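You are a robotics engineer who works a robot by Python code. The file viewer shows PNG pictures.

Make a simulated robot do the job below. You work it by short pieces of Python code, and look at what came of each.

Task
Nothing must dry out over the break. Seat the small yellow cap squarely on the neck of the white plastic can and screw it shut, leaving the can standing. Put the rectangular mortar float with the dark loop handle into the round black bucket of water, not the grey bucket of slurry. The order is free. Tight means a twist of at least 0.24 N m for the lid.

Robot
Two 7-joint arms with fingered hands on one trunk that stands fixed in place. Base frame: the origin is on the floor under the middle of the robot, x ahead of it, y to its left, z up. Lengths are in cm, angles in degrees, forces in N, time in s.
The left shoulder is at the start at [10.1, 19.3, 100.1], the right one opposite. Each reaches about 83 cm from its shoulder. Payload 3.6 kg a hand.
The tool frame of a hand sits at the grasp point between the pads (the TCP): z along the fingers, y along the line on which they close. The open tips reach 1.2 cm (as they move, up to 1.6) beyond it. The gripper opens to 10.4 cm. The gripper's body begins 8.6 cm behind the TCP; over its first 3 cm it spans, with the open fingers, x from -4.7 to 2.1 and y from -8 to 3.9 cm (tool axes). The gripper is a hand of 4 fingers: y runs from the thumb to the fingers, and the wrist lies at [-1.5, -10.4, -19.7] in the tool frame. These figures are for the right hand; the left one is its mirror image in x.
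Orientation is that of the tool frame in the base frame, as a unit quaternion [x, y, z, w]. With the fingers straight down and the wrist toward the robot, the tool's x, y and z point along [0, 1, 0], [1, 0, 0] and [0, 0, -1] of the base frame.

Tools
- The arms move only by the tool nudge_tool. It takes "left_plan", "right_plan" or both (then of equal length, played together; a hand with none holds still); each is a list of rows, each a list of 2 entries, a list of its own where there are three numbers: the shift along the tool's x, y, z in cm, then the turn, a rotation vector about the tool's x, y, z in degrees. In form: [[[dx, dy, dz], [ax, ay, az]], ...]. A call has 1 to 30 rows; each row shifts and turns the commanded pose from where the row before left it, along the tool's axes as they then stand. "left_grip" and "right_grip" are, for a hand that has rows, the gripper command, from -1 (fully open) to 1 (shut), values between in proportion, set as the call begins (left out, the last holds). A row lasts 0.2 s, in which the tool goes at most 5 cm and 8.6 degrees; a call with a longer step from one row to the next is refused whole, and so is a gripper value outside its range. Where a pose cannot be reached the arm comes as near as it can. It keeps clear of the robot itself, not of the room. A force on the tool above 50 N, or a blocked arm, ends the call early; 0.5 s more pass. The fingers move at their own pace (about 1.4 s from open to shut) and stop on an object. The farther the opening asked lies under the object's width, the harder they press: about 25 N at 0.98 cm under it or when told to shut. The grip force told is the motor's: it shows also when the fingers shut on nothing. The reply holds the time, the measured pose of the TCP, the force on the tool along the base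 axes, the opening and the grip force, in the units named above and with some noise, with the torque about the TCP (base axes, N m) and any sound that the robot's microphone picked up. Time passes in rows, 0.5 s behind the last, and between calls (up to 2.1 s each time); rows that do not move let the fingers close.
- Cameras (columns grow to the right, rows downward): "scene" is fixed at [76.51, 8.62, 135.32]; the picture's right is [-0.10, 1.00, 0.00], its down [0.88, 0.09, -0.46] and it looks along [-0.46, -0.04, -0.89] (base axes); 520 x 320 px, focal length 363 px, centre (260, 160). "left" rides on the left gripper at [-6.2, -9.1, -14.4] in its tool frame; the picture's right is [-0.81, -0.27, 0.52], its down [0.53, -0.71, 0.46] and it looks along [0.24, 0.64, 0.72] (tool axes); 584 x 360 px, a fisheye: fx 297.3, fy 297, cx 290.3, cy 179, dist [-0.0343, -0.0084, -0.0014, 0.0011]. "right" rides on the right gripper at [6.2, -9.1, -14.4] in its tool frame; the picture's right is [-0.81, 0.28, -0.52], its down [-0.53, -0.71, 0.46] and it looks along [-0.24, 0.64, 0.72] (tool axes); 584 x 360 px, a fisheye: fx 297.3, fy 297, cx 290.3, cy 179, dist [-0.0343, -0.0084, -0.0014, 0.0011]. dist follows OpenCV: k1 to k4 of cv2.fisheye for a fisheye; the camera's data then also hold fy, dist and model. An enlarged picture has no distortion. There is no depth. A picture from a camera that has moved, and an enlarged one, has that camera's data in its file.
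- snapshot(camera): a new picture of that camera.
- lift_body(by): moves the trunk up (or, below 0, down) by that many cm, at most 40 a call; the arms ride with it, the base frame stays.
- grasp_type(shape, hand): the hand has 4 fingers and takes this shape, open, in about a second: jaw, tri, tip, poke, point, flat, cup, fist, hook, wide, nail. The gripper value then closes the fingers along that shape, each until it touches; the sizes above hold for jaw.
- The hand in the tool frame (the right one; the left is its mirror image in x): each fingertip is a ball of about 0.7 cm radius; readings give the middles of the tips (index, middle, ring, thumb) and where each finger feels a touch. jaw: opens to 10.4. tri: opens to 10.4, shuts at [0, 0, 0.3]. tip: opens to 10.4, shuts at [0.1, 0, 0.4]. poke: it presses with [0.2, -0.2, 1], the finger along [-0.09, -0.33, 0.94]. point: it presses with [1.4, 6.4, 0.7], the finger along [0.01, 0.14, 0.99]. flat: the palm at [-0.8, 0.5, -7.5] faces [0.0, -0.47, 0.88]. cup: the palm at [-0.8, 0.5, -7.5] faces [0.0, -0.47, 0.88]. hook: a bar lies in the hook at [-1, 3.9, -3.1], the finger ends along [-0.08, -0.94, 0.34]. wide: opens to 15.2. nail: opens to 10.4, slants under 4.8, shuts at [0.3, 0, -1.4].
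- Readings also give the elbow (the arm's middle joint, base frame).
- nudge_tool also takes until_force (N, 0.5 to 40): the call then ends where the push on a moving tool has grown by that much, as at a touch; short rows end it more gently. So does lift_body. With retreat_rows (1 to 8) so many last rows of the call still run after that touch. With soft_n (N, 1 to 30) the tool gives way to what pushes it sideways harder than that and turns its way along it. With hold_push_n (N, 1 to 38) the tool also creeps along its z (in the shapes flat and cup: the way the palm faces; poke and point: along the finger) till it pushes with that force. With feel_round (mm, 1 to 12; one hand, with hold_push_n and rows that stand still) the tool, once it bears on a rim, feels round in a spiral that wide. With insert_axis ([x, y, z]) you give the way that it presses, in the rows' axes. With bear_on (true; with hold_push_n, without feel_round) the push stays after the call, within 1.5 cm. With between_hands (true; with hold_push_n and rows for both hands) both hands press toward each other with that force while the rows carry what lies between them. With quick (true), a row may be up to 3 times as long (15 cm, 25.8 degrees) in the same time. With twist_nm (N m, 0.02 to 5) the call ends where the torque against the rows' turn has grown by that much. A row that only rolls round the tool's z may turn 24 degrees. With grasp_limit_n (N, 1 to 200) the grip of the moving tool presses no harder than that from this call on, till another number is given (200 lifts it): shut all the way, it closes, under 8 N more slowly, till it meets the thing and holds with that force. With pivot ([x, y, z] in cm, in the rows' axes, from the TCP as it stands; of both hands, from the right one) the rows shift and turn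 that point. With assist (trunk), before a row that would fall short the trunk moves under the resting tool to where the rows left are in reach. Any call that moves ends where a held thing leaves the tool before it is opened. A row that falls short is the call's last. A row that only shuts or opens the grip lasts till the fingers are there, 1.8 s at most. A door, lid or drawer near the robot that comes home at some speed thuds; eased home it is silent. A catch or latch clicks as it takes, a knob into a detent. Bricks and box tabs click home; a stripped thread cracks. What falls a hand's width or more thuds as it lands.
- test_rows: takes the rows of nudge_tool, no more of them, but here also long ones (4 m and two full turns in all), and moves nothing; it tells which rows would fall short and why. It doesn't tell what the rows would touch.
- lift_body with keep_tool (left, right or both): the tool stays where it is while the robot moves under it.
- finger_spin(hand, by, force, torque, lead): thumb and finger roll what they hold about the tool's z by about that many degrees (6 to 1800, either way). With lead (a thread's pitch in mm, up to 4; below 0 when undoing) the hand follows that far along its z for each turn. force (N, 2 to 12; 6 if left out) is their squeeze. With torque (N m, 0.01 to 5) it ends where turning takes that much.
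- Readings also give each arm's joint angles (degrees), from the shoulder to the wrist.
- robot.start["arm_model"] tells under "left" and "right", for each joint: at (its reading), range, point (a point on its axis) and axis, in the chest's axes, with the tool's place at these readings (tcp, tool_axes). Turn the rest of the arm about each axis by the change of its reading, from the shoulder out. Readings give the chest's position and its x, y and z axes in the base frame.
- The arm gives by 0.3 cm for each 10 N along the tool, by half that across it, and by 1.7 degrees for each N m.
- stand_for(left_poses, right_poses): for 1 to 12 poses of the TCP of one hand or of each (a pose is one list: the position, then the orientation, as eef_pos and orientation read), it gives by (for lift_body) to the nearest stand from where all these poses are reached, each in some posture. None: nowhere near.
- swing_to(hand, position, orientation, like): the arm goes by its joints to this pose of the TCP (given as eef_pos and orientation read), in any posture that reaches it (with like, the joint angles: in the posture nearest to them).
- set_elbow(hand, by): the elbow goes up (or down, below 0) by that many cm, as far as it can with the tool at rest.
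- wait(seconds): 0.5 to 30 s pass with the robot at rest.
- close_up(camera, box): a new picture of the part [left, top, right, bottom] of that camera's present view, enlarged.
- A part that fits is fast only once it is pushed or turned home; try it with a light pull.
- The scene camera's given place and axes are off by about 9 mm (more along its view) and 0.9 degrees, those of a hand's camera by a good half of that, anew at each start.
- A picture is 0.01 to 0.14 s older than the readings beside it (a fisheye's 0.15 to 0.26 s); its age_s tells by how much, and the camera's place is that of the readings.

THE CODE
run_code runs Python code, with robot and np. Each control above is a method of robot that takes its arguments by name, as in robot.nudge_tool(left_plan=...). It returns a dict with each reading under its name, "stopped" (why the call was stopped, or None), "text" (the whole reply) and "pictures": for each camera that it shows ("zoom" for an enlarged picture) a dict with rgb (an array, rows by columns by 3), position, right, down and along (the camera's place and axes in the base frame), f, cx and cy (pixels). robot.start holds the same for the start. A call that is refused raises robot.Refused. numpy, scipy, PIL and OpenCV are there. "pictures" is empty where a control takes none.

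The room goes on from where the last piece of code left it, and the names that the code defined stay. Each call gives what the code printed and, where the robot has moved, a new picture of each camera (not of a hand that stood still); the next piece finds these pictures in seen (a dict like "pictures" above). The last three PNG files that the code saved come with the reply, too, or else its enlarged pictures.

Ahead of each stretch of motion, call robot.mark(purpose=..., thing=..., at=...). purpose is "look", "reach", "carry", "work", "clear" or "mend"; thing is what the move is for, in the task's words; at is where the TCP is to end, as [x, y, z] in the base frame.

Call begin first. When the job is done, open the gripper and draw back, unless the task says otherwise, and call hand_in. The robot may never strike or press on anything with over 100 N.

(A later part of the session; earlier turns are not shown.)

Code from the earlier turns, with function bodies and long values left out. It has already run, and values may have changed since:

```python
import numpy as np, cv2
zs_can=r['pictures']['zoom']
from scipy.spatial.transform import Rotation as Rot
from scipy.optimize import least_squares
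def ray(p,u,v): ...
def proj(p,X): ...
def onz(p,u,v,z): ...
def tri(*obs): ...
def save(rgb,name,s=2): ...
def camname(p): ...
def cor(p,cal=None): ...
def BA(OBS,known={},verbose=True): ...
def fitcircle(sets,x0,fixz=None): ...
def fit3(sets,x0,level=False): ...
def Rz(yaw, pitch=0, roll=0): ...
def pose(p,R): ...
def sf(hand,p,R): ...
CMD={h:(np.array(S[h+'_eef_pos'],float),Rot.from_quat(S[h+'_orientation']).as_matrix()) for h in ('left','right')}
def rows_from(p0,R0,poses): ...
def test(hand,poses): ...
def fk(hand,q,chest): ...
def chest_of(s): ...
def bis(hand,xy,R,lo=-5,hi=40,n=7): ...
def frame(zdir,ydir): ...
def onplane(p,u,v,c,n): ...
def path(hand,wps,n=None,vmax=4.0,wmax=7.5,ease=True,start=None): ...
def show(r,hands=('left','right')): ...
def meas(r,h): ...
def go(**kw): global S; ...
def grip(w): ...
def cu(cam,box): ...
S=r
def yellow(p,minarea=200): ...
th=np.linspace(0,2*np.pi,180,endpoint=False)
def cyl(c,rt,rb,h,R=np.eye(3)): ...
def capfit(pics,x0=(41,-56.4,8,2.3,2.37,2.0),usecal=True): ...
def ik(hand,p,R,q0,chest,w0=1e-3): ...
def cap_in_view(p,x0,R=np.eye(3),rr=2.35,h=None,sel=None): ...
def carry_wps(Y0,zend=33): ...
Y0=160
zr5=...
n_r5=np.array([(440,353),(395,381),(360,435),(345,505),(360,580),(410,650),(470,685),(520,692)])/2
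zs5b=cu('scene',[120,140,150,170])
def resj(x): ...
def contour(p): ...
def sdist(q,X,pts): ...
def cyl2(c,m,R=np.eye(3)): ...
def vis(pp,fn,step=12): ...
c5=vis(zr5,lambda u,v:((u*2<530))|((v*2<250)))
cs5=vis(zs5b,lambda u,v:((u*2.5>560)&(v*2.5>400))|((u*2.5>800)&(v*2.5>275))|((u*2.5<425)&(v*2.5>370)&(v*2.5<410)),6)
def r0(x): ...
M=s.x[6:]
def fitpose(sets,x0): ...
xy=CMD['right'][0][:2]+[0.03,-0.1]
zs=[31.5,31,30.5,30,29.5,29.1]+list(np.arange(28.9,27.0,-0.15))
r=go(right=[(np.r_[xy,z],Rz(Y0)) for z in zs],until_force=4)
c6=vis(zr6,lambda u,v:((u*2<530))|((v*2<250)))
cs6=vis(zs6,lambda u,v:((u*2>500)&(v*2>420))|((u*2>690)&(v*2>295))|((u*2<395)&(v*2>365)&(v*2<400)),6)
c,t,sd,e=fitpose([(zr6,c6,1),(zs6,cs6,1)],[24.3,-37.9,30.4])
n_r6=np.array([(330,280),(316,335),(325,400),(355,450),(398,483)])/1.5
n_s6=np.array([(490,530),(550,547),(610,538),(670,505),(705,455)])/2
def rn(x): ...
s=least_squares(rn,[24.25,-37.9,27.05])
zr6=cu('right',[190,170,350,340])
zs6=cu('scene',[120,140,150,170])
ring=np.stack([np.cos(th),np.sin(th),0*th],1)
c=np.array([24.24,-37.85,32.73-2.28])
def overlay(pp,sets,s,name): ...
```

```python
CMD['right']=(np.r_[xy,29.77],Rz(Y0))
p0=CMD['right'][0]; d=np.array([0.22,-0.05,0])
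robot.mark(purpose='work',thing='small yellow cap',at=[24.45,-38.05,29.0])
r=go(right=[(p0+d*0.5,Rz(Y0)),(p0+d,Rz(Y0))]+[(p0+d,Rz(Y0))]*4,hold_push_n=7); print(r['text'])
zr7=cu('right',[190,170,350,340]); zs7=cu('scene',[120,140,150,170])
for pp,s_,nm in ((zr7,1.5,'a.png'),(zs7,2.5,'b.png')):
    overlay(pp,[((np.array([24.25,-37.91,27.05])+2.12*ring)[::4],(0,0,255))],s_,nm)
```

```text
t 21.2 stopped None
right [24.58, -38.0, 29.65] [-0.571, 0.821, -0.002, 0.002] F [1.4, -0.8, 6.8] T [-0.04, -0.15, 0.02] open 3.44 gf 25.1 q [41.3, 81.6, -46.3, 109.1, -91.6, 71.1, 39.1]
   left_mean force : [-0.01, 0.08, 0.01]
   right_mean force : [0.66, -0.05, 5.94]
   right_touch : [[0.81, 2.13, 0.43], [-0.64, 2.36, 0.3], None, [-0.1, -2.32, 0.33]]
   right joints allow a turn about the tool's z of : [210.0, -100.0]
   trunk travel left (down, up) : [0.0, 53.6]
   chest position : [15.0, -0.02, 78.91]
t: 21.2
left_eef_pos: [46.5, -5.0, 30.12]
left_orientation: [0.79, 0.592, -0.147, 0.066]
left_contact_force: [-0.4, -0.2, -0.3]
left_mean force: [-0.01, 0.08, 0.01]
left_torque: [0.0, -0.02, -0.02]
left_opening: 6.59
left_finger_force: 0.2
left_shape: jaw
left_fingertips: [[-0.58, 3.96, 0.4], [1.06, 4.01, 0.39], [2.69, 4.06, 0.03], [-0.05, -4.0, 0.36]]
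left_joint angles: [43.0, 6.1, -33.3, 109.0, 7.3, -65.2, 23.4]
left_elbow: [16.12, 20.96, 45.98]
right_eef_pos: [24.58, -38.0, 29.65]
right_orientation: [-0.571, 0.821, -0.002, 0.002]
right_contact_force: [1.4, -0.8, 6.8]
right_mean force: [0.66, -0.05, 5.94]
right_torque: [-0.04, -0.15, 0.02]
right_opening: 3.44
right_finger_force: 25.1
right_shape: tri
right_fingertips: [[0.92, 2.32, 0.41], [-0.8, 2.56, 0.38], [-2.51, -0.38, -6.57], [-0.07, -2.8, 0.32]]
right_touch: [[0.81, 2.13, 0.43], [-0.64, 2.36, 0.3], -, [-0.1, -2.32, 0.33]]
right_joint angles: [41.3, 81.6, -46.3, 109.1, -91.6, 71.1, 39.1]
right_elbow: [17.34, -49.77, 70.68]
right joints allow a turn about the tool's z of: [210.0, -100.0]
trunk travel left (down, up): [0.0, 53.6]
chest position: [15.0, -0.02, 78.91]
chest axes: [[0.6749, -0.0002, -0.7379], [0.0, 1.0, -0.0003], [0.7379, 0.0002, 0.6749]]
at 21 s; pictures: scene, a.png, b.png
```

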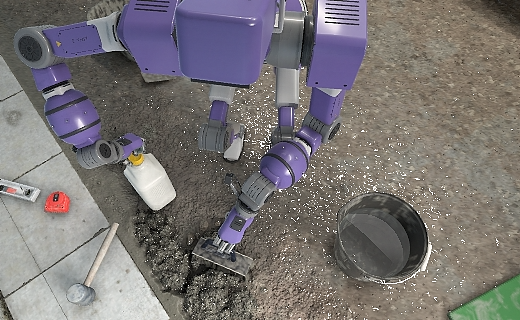

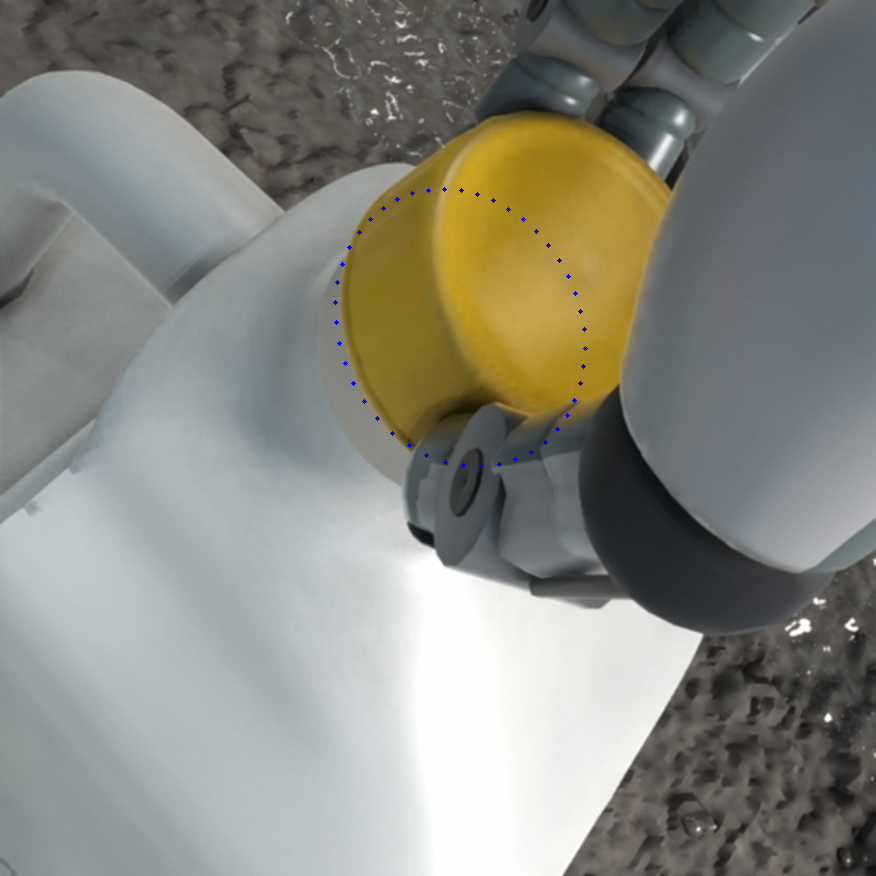

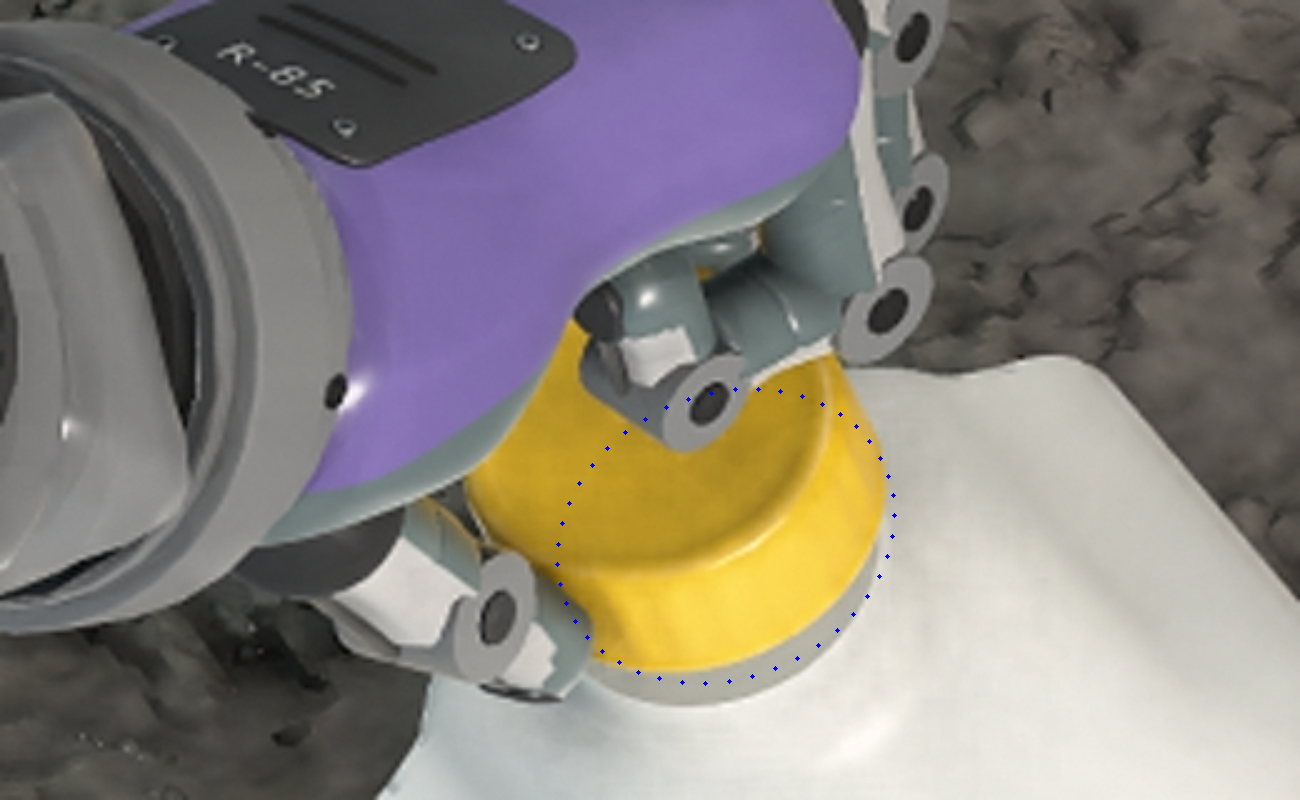

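```python
save(zr7['rgb'],'a.png',2); save(zs7['rgb'],'b.png',2.5)
c7=vis(zr7,lambda u,v:((u*2<530))|((v*2<250)))
cs7=vis(zs7,lambda u,v:((u*2.5>610)&(v*2.5>500))|((u*2.5>850)&(v*2.5>385))|((u*2.5<480)&(v*2.5>480)&(v*2.5<510)),6)
print('r7 only',fitpose([(zr7,c7,1)],[24.3,-37.9,30.4]),meas(S,'right')[0])
def shifted(pp,d):
    q=cor(pp); q['position']=q['position']+d; return q
def relfit(zr,cr,nr,zs,cs,ns,nz=27.05):
    def rs(x):
        X=cyl2(x[:3],M,Rot.from_rotvec([x[3],x[4],0]).as_matrix()); N_=np.r_[x[5:7],nz]+2.12*ring
        qr=shifted(zr,x[7:10]); qs=cor(zs)
        return np.r_[sdist(qr,X,cr)*0.6,sdist(qs,X,cs),sdist(qr,N_,nr)*2,sdist(qs,N_,ns)*2,x[7:10]/0.3]
    s=least_squares(rs,[24.3,-37.9,30.4,0,0,24.3,-37.9,0,0,0],loss='soft_l1',f_scale=0.7); x=s.x
    b=x[:3]+Rot.from_rotvec([x[3],x[4],0]).apply([0,0,-M[2]])
    print('cap top',x[:3],'tilt',np.degrees(x[3:5]),'bottom',b,'neck',x[5:7],'cam shift',x[7:10],'offset',b[:2]-x[5:7],'res',np.std(s.fun))
n_r7=np.array([(332,280),(318,335),(326,400),(356,450),(399,483)])/1.5
n_s7=np.array([(600,685),(685,705),(760,692),(830,650),(868,590)])/2.5
relfit(zr7,c7,n_r7,zs7,cs7,n_s7)
n_s5=np.array([(580,622),(640,671),(705,684),(800,660),(870,595),(895,515),(870,455)])/2.5
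relfit(zr5,c5,n_r5,zs5b,cs5,n_s5)
```

```text
r7 only (array([ 24.48, -37.93,  30.1 ]), array([1.47, 2.89]), array([0.49, 0.47]), np.float64(0.43)) [ 24.58 -38.    29.65]
cap top [ 24.41 -37.86  30.41] tilt [-1.95 -0.53] bottom [ 24.43 -37.94  28.16] neck [ 24.61 -38.02] cam shift [-0.12  0.1   0.06] offset [-0.18  0.08] res 0.40343479968046436
cap top [ 24.6  -37.25  32.15] tilt [-29.07  19.24] bottom [ 23.89 -38.32  30.3 ] neck [ 24.29 -37.9 ] cam shift [-0.05  0.18 -0.44] offset [-0.4  -0.43] res 2.550682931920716
at 21 s; pictures: a.png, b.png
```

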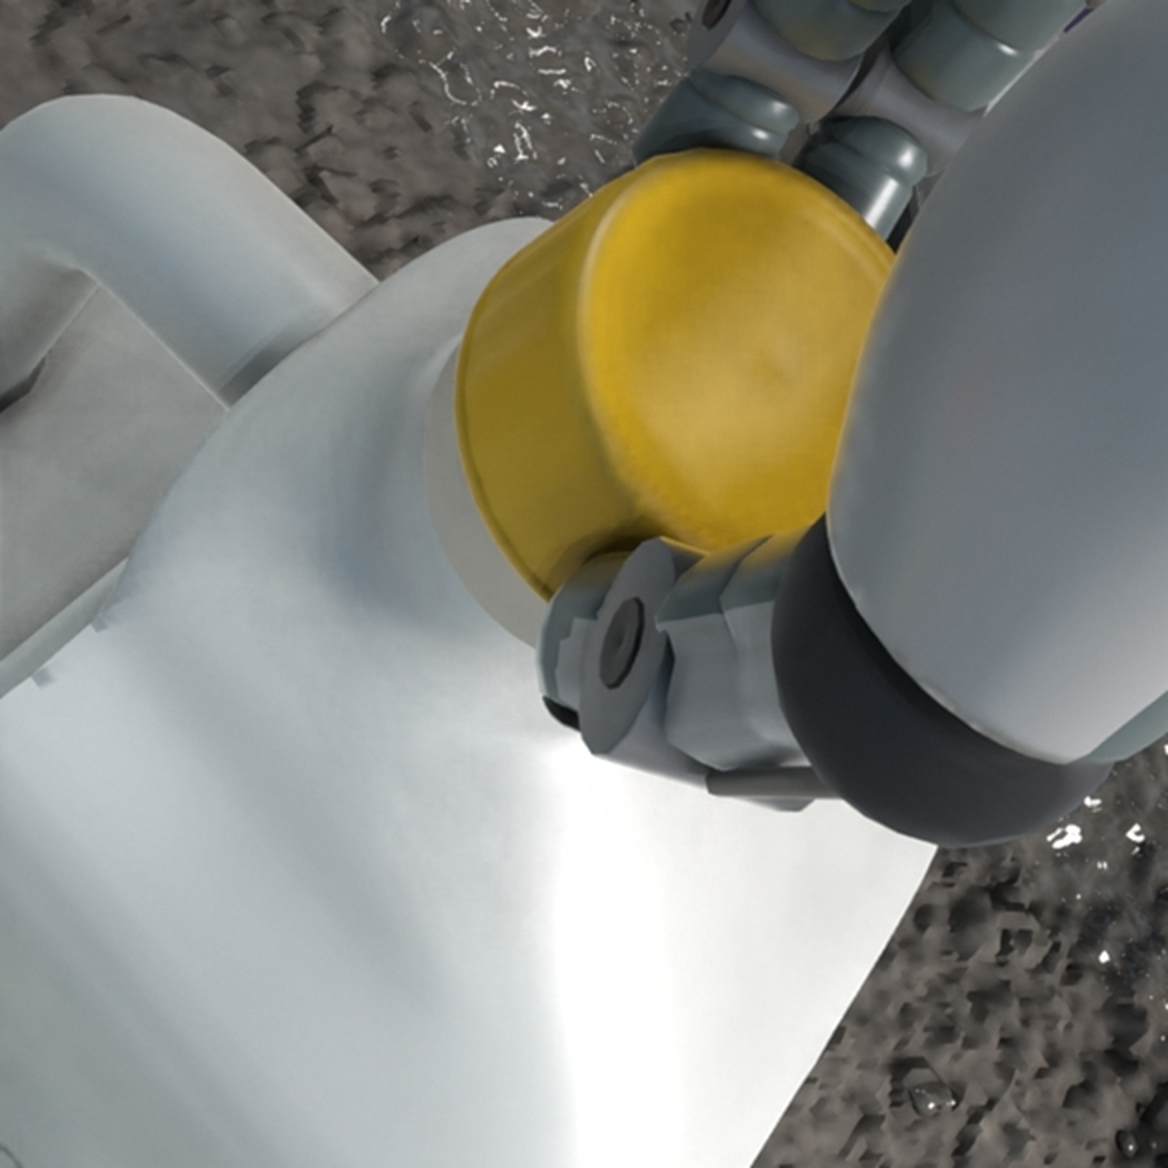

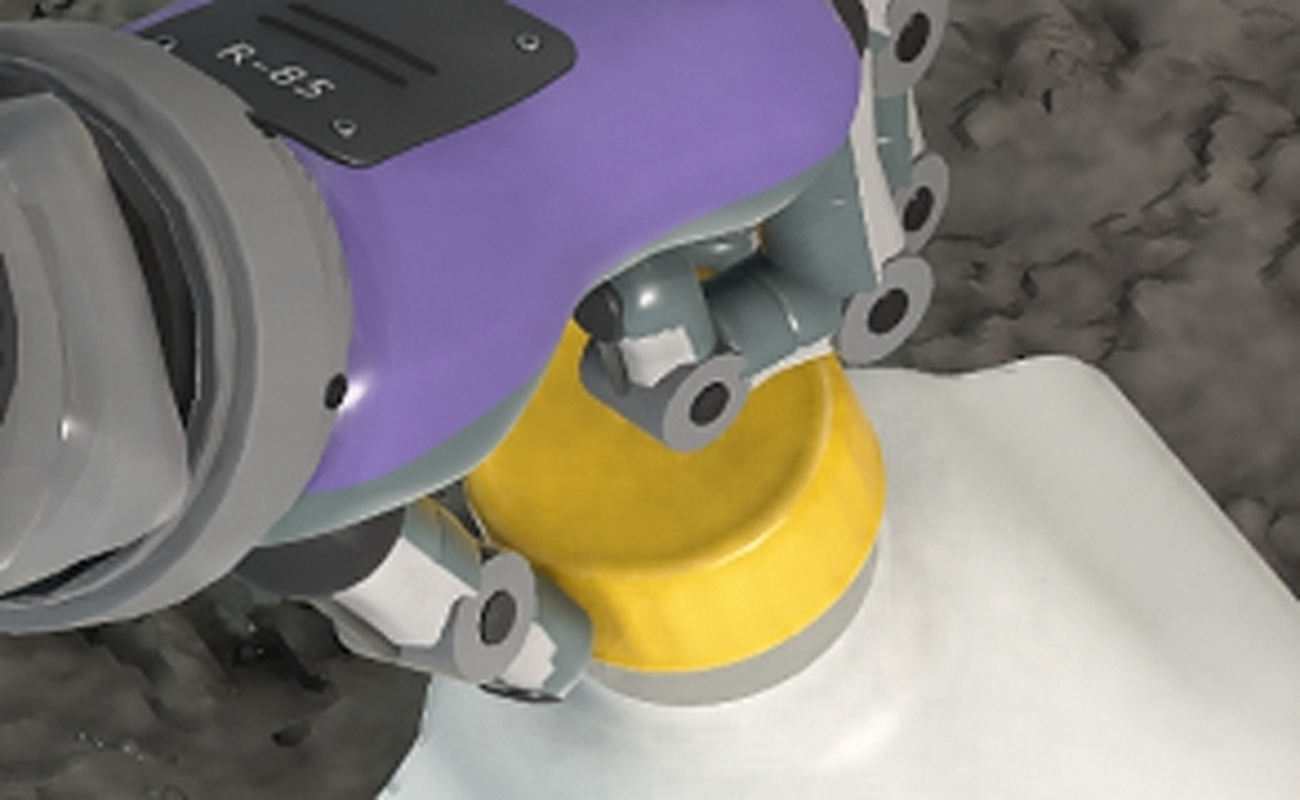

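```python
CMD['right']=(np.r_[CMD['right'][0][:2],29.55],Rz(Y0))
p0=CMD['right'][0]
robot.mark(purpose='mend',thing='small yellow cap',at=[24.46,-38.08,30.2])
r=go(right=[(p0+[0,-0.015,0.35],Rz(Y0)),(p0+[-0.01,-0.03,0.65],Rz(Y0))])
zr8=cu('right',[190,170,350,340]); zs8=cu('scene',[120,140,150,170])
for pp,s_,nm in ((zr8,2,'a.png'),(zs8,2.5,'b.png')):
    overlay(pp,[((np.array([24.25,-37.91,27.05])+2.12*ring)[::6],(0,0,255))],s_,nm)
```

```text
t 21.9 stopped None
right [24.45, -38.03, 29.94] [-0.571, 0.821, -0.001, 0.001] F [-0.8, -0.3, -0.5] T [0.01, -0.01, 0.02] open 3.44 gf 24.6 q [41.2, 82.3, -46.2, 109.7, -91.0, 71.2, 39.1]
   right_touch : [[0.81, 2.12, 0.33], [-0.66, 2.26, 0.36], None, [0.0, -2.26, 0.35]]
   right joints allow a turn about the tool's z of : [210.0, -100.0]
   trunk travel left (down, up) : [0.0, 53.6]
   chest position : [15.01, -0.04, 78.9]
at 22 s; pictures: scene, right, a.png, b.png
```

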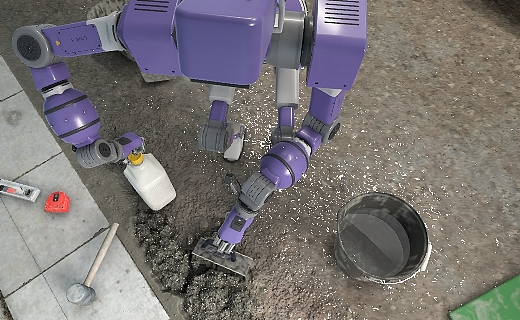

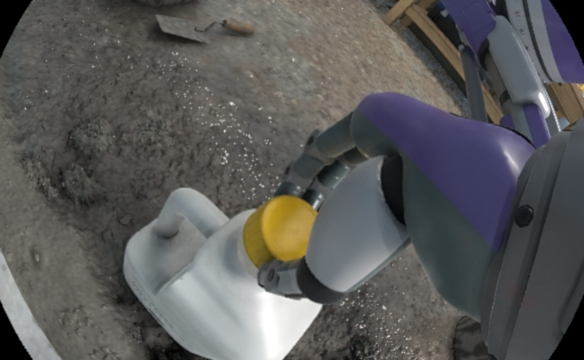

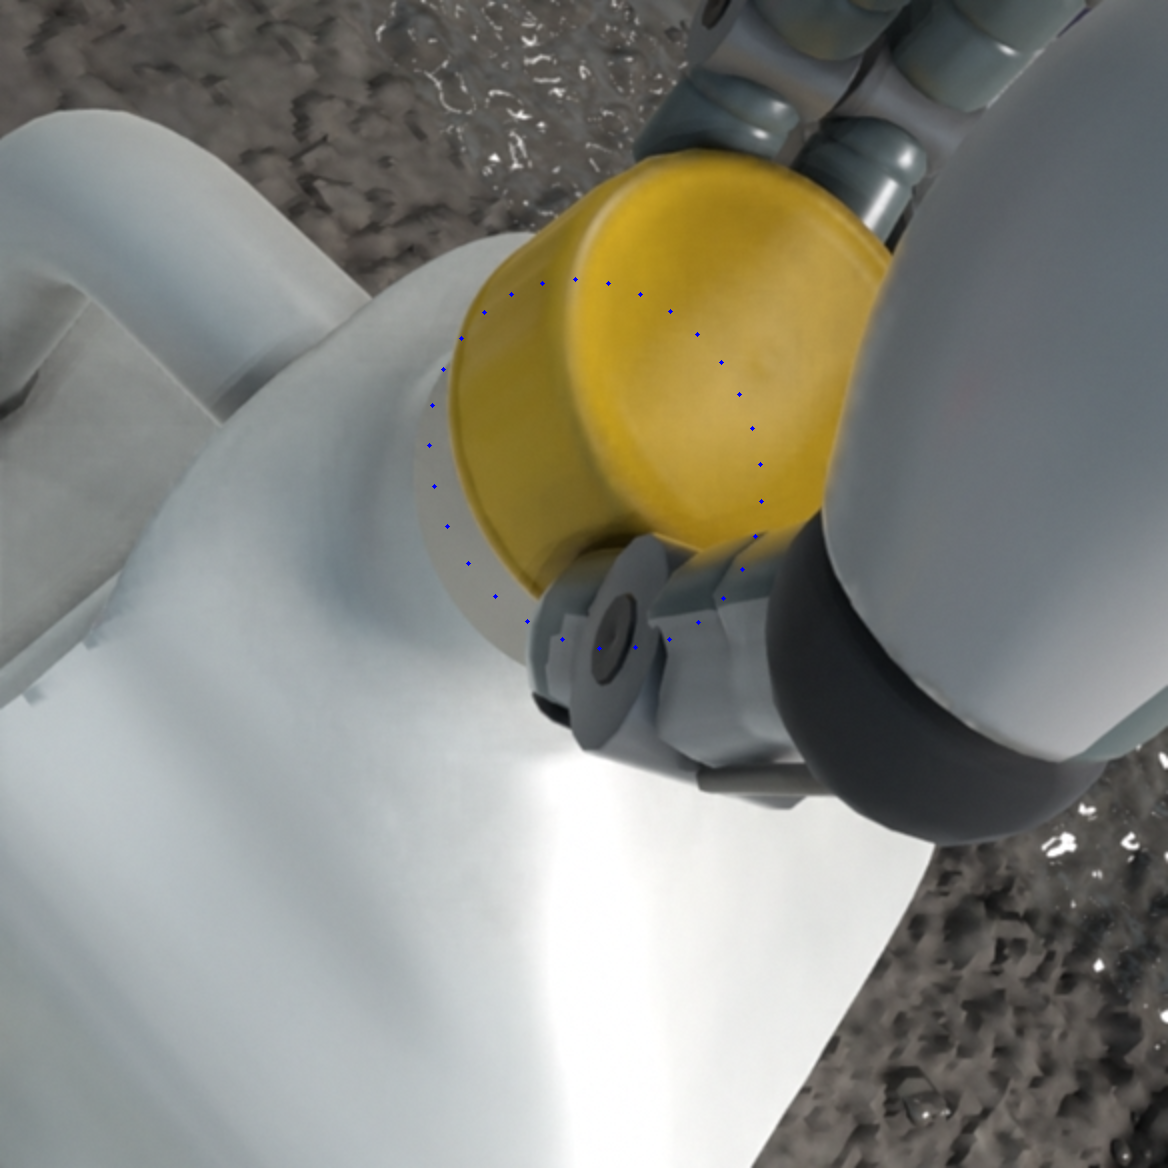

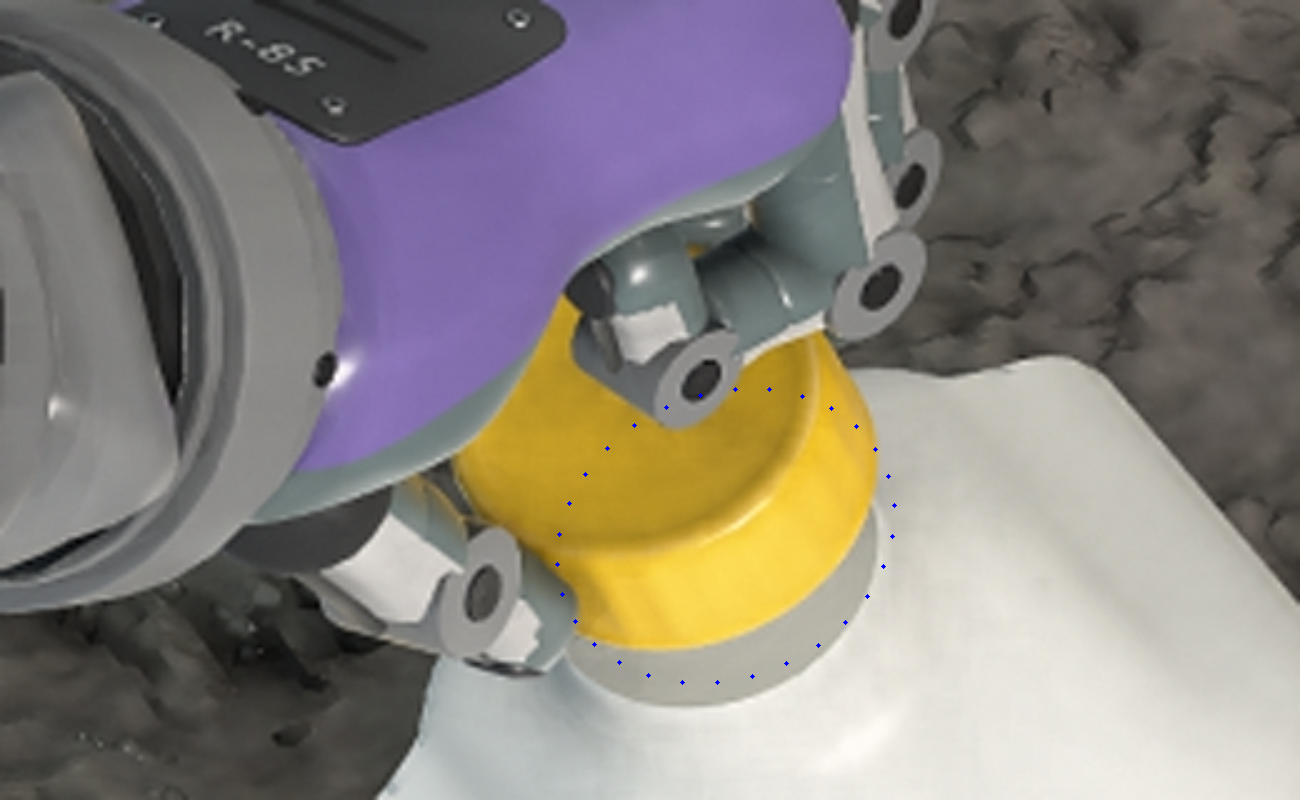

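```python
c8=vis(zr8,lambda u,v:((u*2<525))|((v*2<250)))
cs8=vis(zs8,lambda u,v:((u*2.5>595)&(v*2.5>480))|((u*2.5>840)&(v*2.5>365))|((u*2.5<470)&(v*2.5>460)&(v*2.5<490)),6)
n_r8=np.array([(435,372),(415,450),(425,530),(465,612),(520,662)])/2
n_s8=np.array([(568,655),(620,694),(690,706),(765,690),(832,648),(872,580),(878,530)])/2.5
relfit(zr8,c8,n_r8,zs8,cs8,n_s8)
zs_can2=cu('scene',[110,135,190,215])
g0=cv2.cvtColor(zs_can['rgb'],cv2.COLOR_RGB2GRAY); g1=cv2.cvtColor(zs_can2['rgb'],cv2.COLOR_RGB2GRAY)
save(np.dstack([g0,g1,g1])[:,100:420],'a.png',3)
```

```text
cap top [ 24.28 -37.98  30.7 ] tilt [0.11 0.71] bottom [ 24.25 -37.98  28.45] neck [ 24.58 -38.02] cam shift [-0.02 -0.    0.12] offset [-0.33  0.04] res 0.635772536592004
at 22 s; pictures: a.png
```

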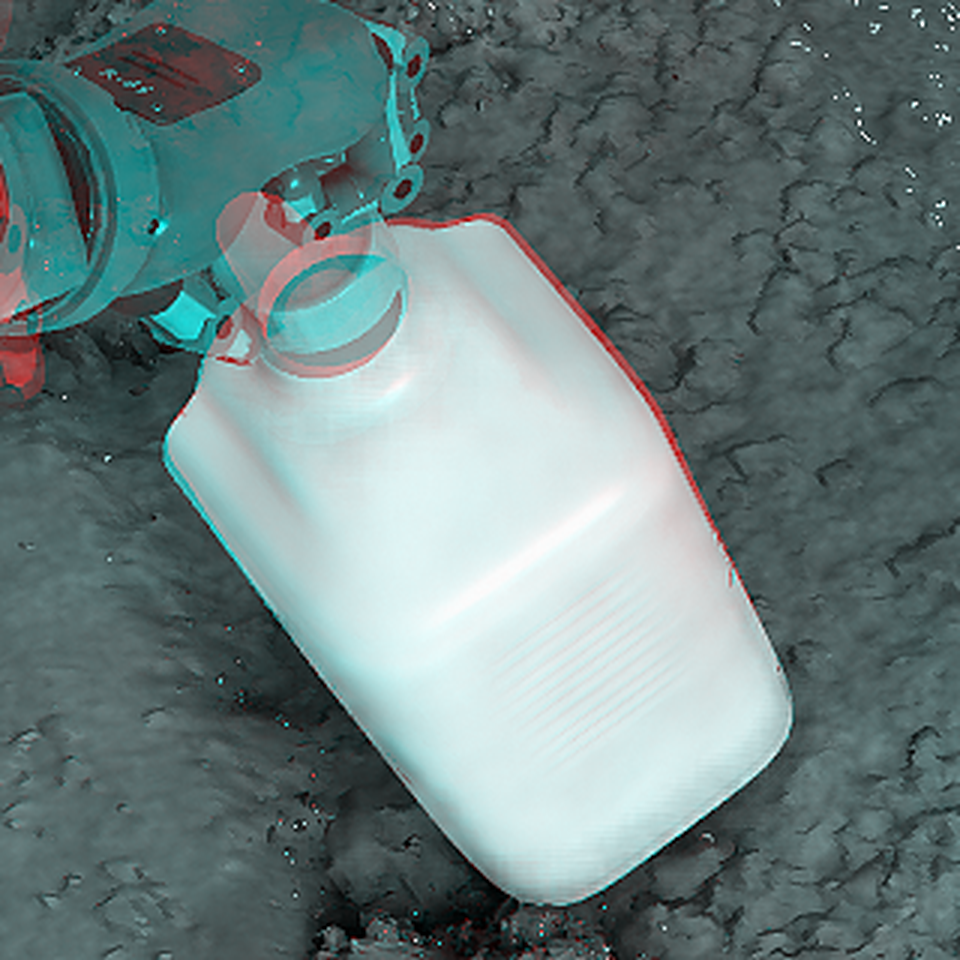

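```python
p0=CMD['right'][0]
robot.mark(purpose='carry',thing='small yellow cap',at=[24.8,-38.1,29.0])
r=go(right=[(p0+[0.35,-0.04,0],Rz(Y0))])
zr9=cu('right',[190,170,350,340]); zs9=cu('scene',[120,140,150,170])
for pp,s_,nm in ((zr9,2,'a.png'),(zs9,2.5,'b.png')):
    overlay(pp,[((np.array([24.58,-38.02,27.05])+2.12*ring)[::6],(0,0,255))],s_,nm)
```

```text
t 22.6 stopped None
right [24.77, -38.17, 30.04] [-0.572, 0.82, -0.001, 0.001] F [0.4, -0.2, 0.3] T [0.07, 0.04, 0.02] open 3.44 gf 24.8 q [41.6, 82.0, -45.9, 109.1, -90.8, 72.0, 38.7]
   right_touch : [[0.83, 2.15, 0.36], [-0.72, 2.27, 0.39], None, [-0.02, -2.3, 0.31]]
   right joints allow a turn about the tool's z of : [210.0, -100.0]
   trunk travel left (down, up) : [0.0, 53.6]
   chest position : [15.01, -0.04, 78.9]
at 23 s; pictures: scene, right, a.png, b.png
```

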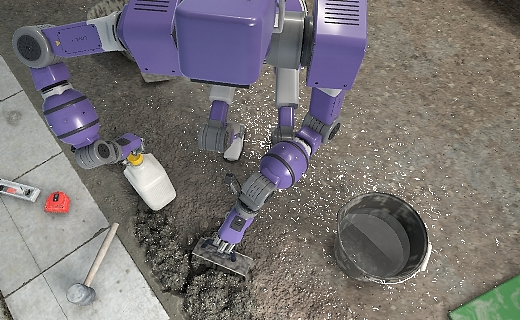

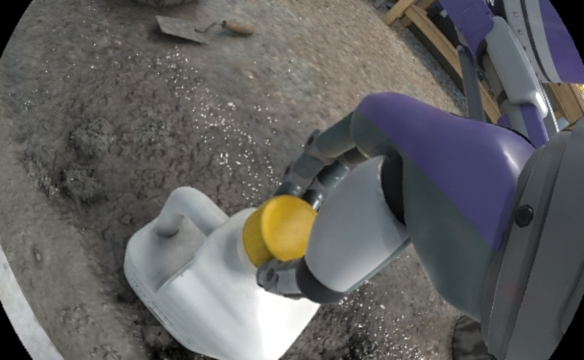

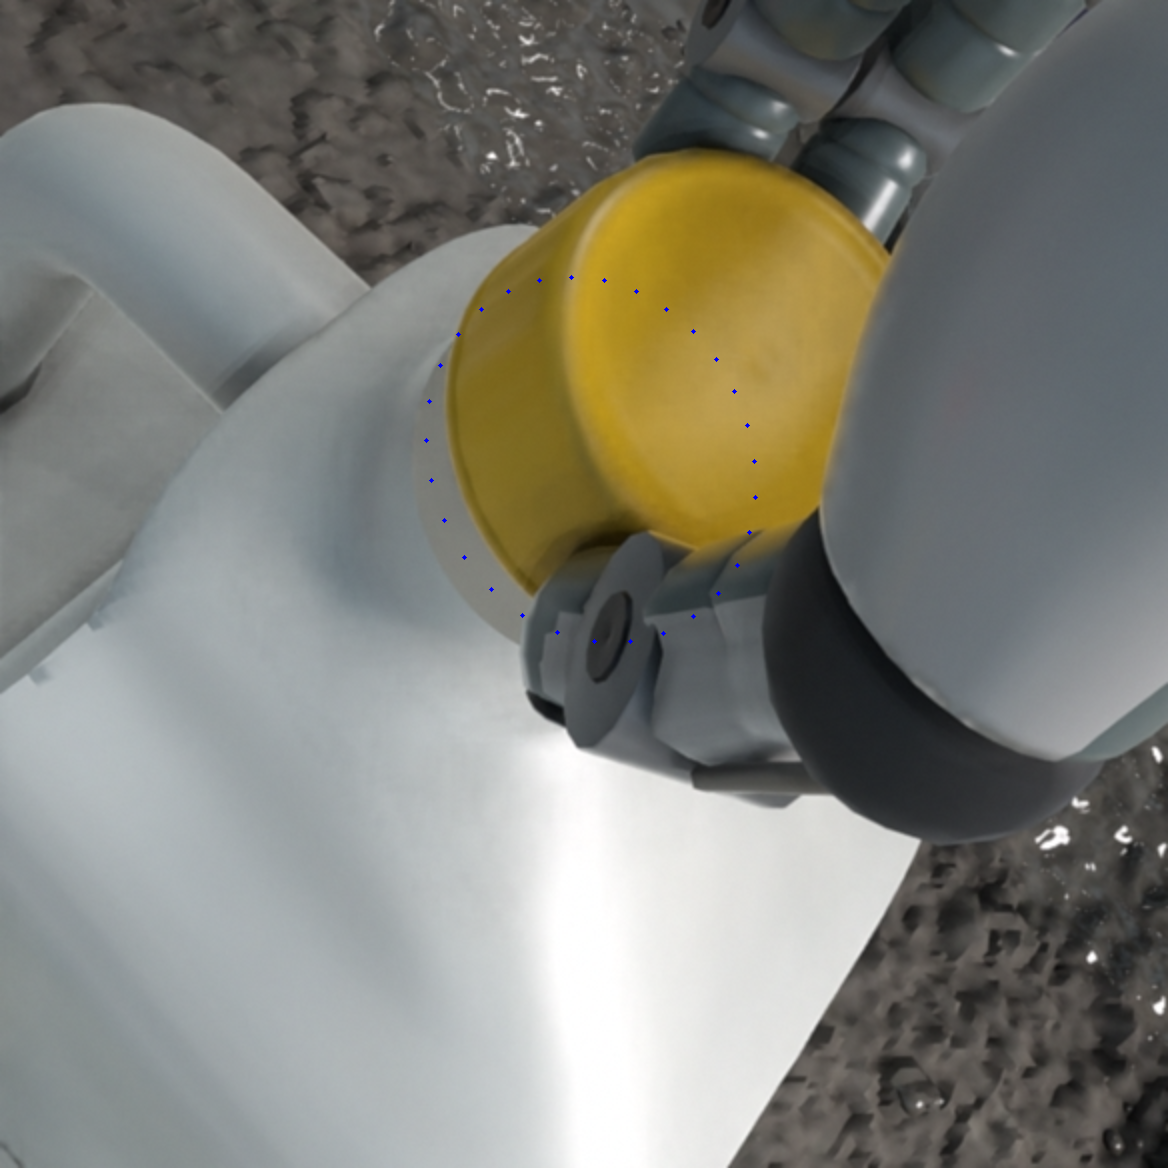

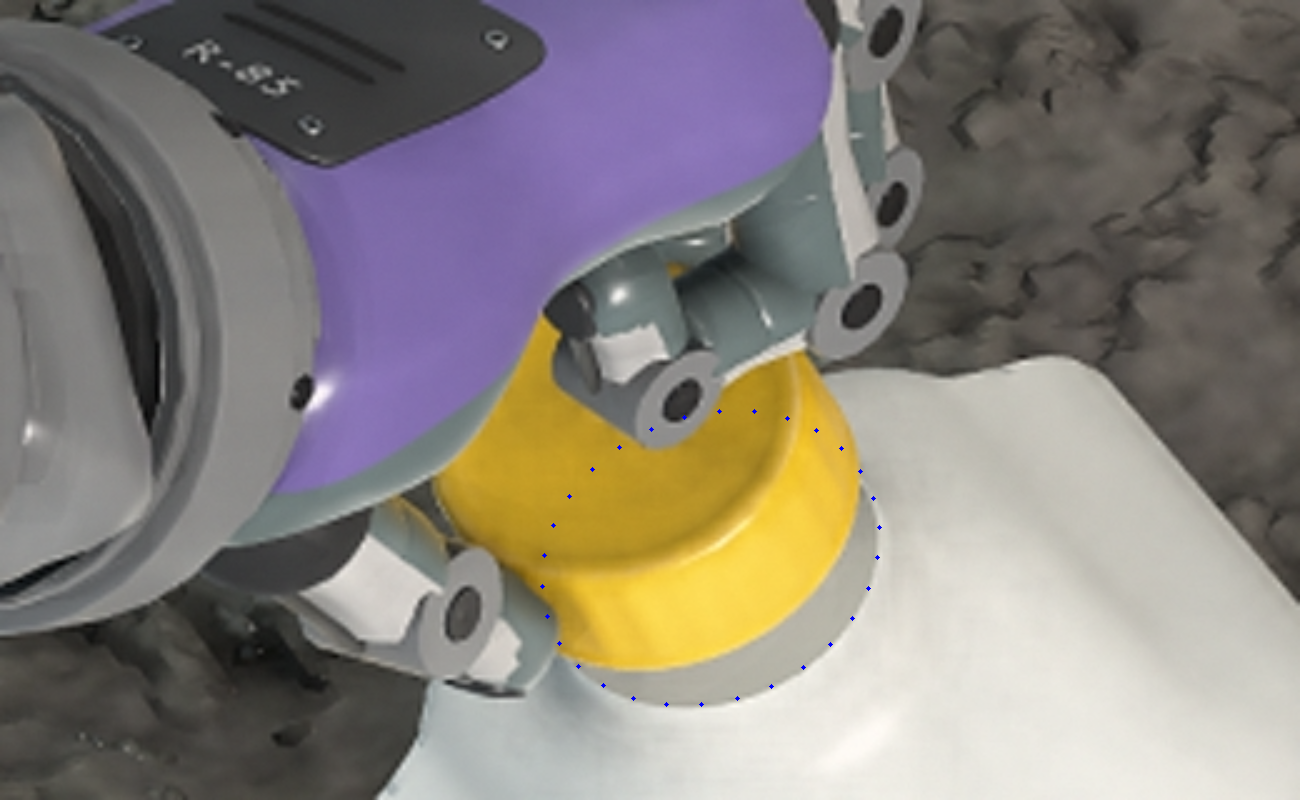

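```python
c9=vis(zr9,lambda u,v:((u*2<520))|((v*2<250)))
cs9=vis(zs9,lambda u,v:((u*2.5>575)&(v*2.5>500))|((u*2.5>822)&(v*2.5>385))|((u*2.5<450)&(v*2.5>482)&(v*2.5<510)),6)
n_r9=np.array([(433,368),(414,445),(424,520),(462,595),(514,640)])/2
n_s9=np.array([(568,655),(620,694),(690,706),(765,690),(832,648),(872,580),(878,530)])/2.5
relfit(zr9,c9,n_r9,zs9,cs9,n_s9)
for z in (zr5,zr6,zr7,zr8,zr9): print(z['position'],z['along'].round(4)*100,z['right'].round(4)*100)
# image shift of the far background and of the can between the last two hand pictures
def shift(p,q,box):
    x0,y0,x1,y1=box; g=lambda z:cv2.cvtColor(z['rgb'],cv2.COLOR_RGB2GRAY)[y0:y1,x0:x1].astype(np.float32)
    return np.array(cv2.phaseCorrelate(g(p),g(q),cv2.createHanningWindow((x1-x0,y1-y0),cv2.CV_32F))[0])
print('ground',shift(zr8,zr9,(100,0,310,100)),'can',shift(zr8,zr9,(0,120,130,360)))
for X in (onz(cor(zr8),200,50,1),onz(cor(zr8),40,320,23)): print(proj(cor(zr9),X)-proj(cor(zr8),X))
```

```text
cap top [ 24.65 -38.05  30.89] tilt [-0.41  0.2 ] bottom [ 24.64 -38.06  28.64] neck [ 24.62 -38.02] cam shift [-0.14  0.13  0.04] offset [ 0.02 -0.05] res 0.4956160830955031
[ 30.56 -46.97  46.33] [-51.99  45.07 -72.56] [ 1.85 85.53 51.79]
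[ 30.62 -46.97  44.05] [-51.7   45.19 -72.69] [ 1.88 85.5  51.82]
[ 30.79 -47.15  43.95] [-51.51  45.14 -72.86] [ 1.89 85.58 51.7 ]
[ 30.63 -47.13  44.31] [-51.71  45.2  -72.68] [ 2.15 85.58 51.69]
[ 31.11 -47.26  44.41] [-51.96  45.18 -72.51] [ 2.01 85.5  51.83]
ground [-1.05 -0.75] can [ 1.11 -5.52]
[ 1.42 -3.25]
[  6.87 -17.31]
at 23 s; pictures: none, as the robot has not moved
```

```python
r=robot.wait(seconds=0.5); S=r; show(r,('right',))
zr10=cu('right',[190,170,350,340]); zs10=cu('scene',[120,140,150,170])
print('ground',shift(zr9,zr10,(100,0,310,100)),'can',shift(zr9,zr10,(0,120,130,360)),'scene hand',shift(zs9,zs10,(100,60,360,270)))
for pp,s_,nm in ((zr10,2,'a.png'),(zs10,2.5,'b.png')):
    overlay(pp,[((np.array([24.6,-38.02,27.05])+2.12*ring)[::6],(0,0,255))],s_,nm)
```

```text
t 23.1 stopped None
right [24.78, -38.17, 30.03] [-0.572, 0.82, -0.001, 0.001] F [0.2, 0.2, -0.6] T [0.03, -0.02, 0.02] open 3.44 gf 25.0 q [41.6, 82.0, -45.9, 109.1, -90.8, 72.0, 38.7]
   left_mean force : [0.33, -0.06, -0.07]
   right_mean force : [0.14, -0.3, -0.23]
   right_touch : [[0.79, 2.12, 0.41], [-0.66, 2.31, 0.45], None, [0.01, -2.29, 0.32]]
   trunk travel left (down, up) : [0.0, 53.6]
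   chest position : [15.01, -0.04, 78.9]
ground [ 1.65 -0.98] can [ 5.28 -4.38] scene hand [-1.59  1.98]
at 23 s; pictures: scene, a.png, b.png
```

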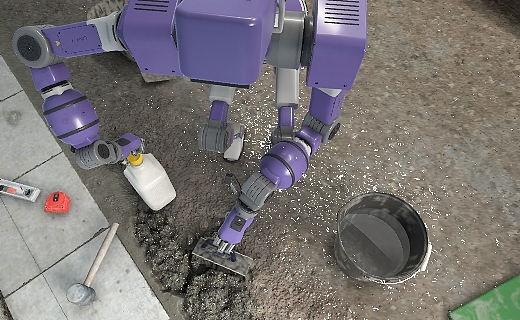

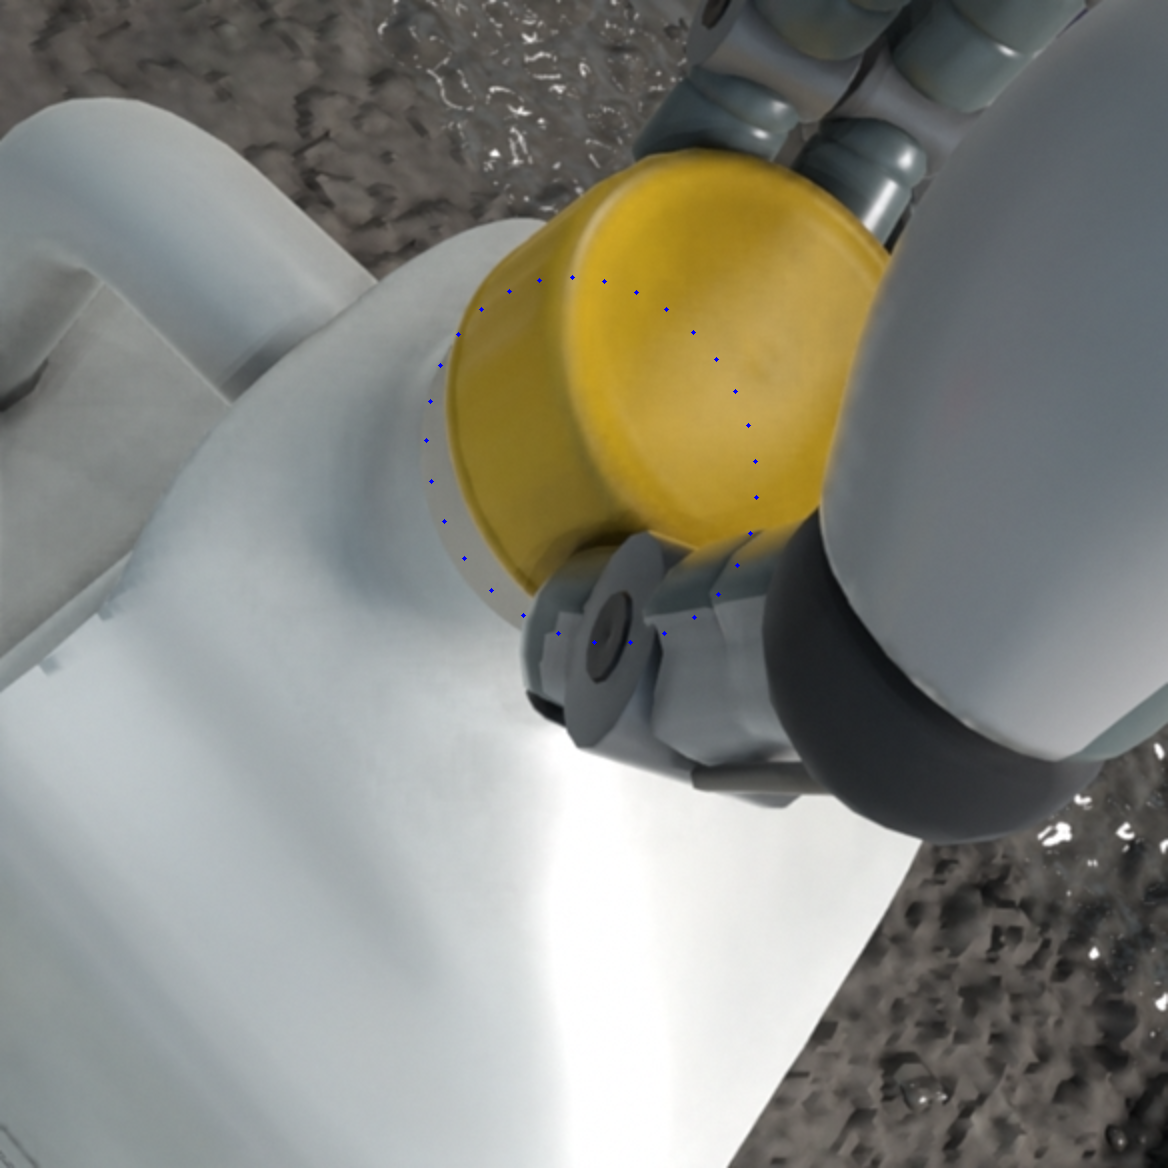

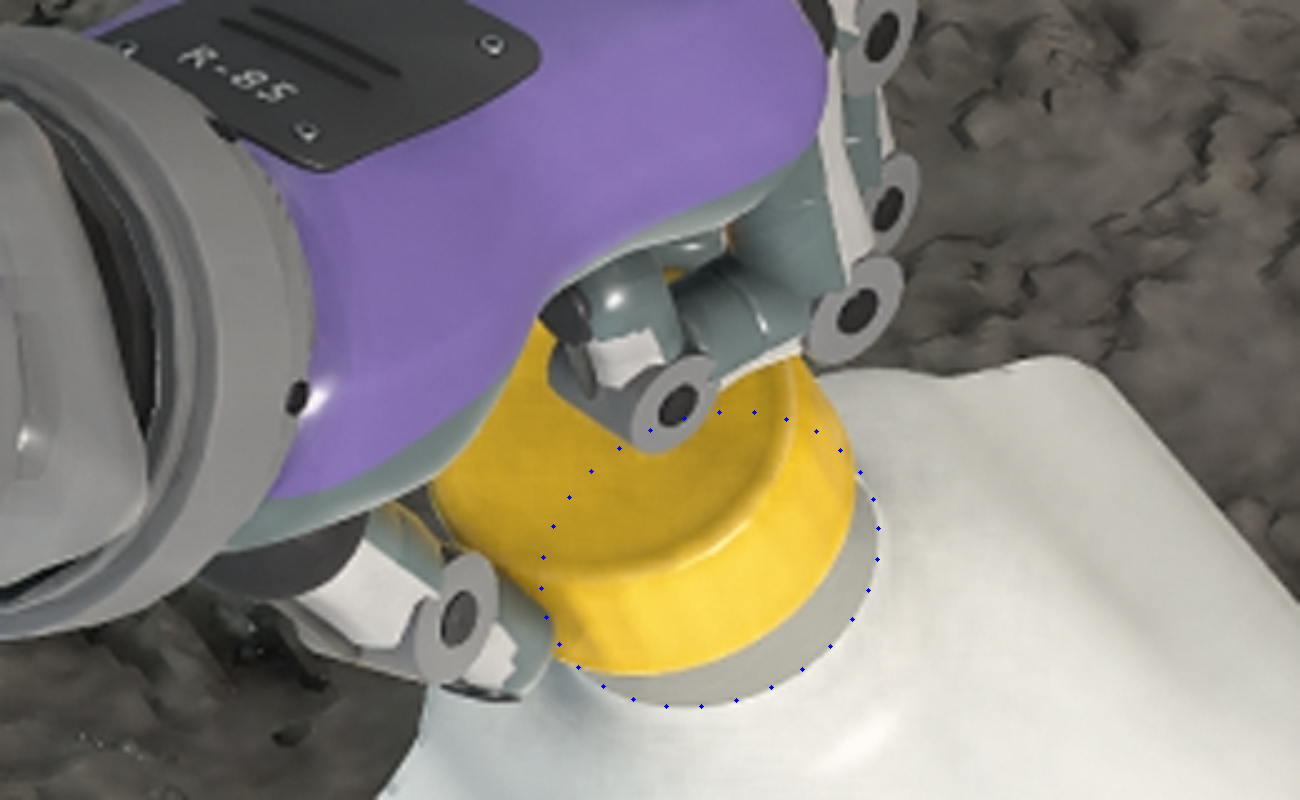

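```python
c10=vis(zr10,lambda u,v:((u*2<520))|((v*2<250)))
cs10=vis(zs10,lambda u,v:((u*2.5>572)&(v*2.5>505))|((u*2.5>820)&(v*2.5>390))|((u*2.5<447)&(v*2.5>487)&(v*2.5<515)),6)
n_r10=np.array([(441,360),(422,437),(432,512),(471,586),(520,628)])/2
relfit(zr10,c10,n_r10,zs10,cs10,n_s9)
im=cv2.resize(zr10['rgb'],None,fx=2,fy=2)[300:700,350:600].astype(float); im=np.clip((im-110)*4,0,255)
for u,v in n_r10*2-[350,300]: cv2.circle(im,(int(u),int(v)),2,(255,0,0),-1)
save(im,'a.png',2)
```

```text
cap top [ 24.69 -38.11  30.83] tilt [-0.39  0.24] bottom [ 24.68 -38.12  28.57] neck [ 24.6  -38.02] cam shift [-0.1   0.06  0.01] offset [ 0.08 -0.1 ] res 0.3198019017263803
at 23 s; pictures: a.png
```

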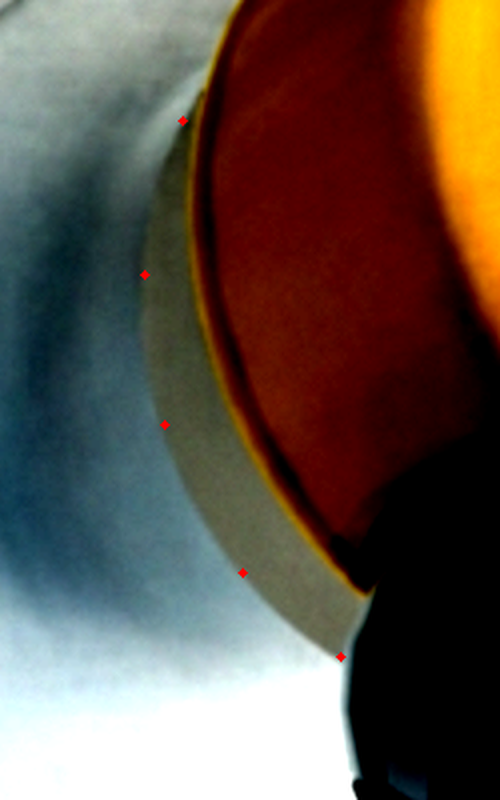

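```python
p0=np.r_[CMD['right'][0][:2],30.03]; CMD['right']=(p0,Rz(Y0)); xy=p0[:2]+[-0.02,0.04]
robot.mark(purpose='carry',thing='small yellow cap',at=[float(xy[0]),float(xy[1]),28.9])
r=go(right=[(np.r_[xy,z],Rz(Y0)) for z in np.arange(29.88,28.0,-0.13)],until_force=4)
CMD['right']=(np.r_[xy,r['right_eef_pos'][2]],Rz(Y0))
zr11=cu('right',[190,170,350,340]); zs11=cu('scene',[120,140,150,170])
for pp,s_,nm in ((zr11,2,'a.png'),(zs11,2.5,'b.png')):
    overlay(pp,[((np.array([24.6,-38.02,27.05])+2.12*ring)[::6],(0,0,255))],s_,nm)
```

```text
t 26.4 stopped None
right [24.83, -38.18, 28.19] [-0.572, 0.82, 0.0, 0.001] F [0.6, -0.6, 2.4] T [0.06, 0.04, 0.0] open 3.41 gf 25.2 q [42.0, 78.4, -46.3, 105.7, -92.9, 72.8, 37.9]
   right_touch : [[0.84, 2.1, 0.42], [-0.69, 2.19, 0.44], None, [0.07, -2.33, 0.26]]
   right joints allow a turn about the tool's z of : [220.0, -100.0]
   trunk travel left (down, up) : [0.0, 53.6]
   chest position : [15.0, -0.03, 78.91]
at 26 s; pictures: scene, right, a.png, b.png
```

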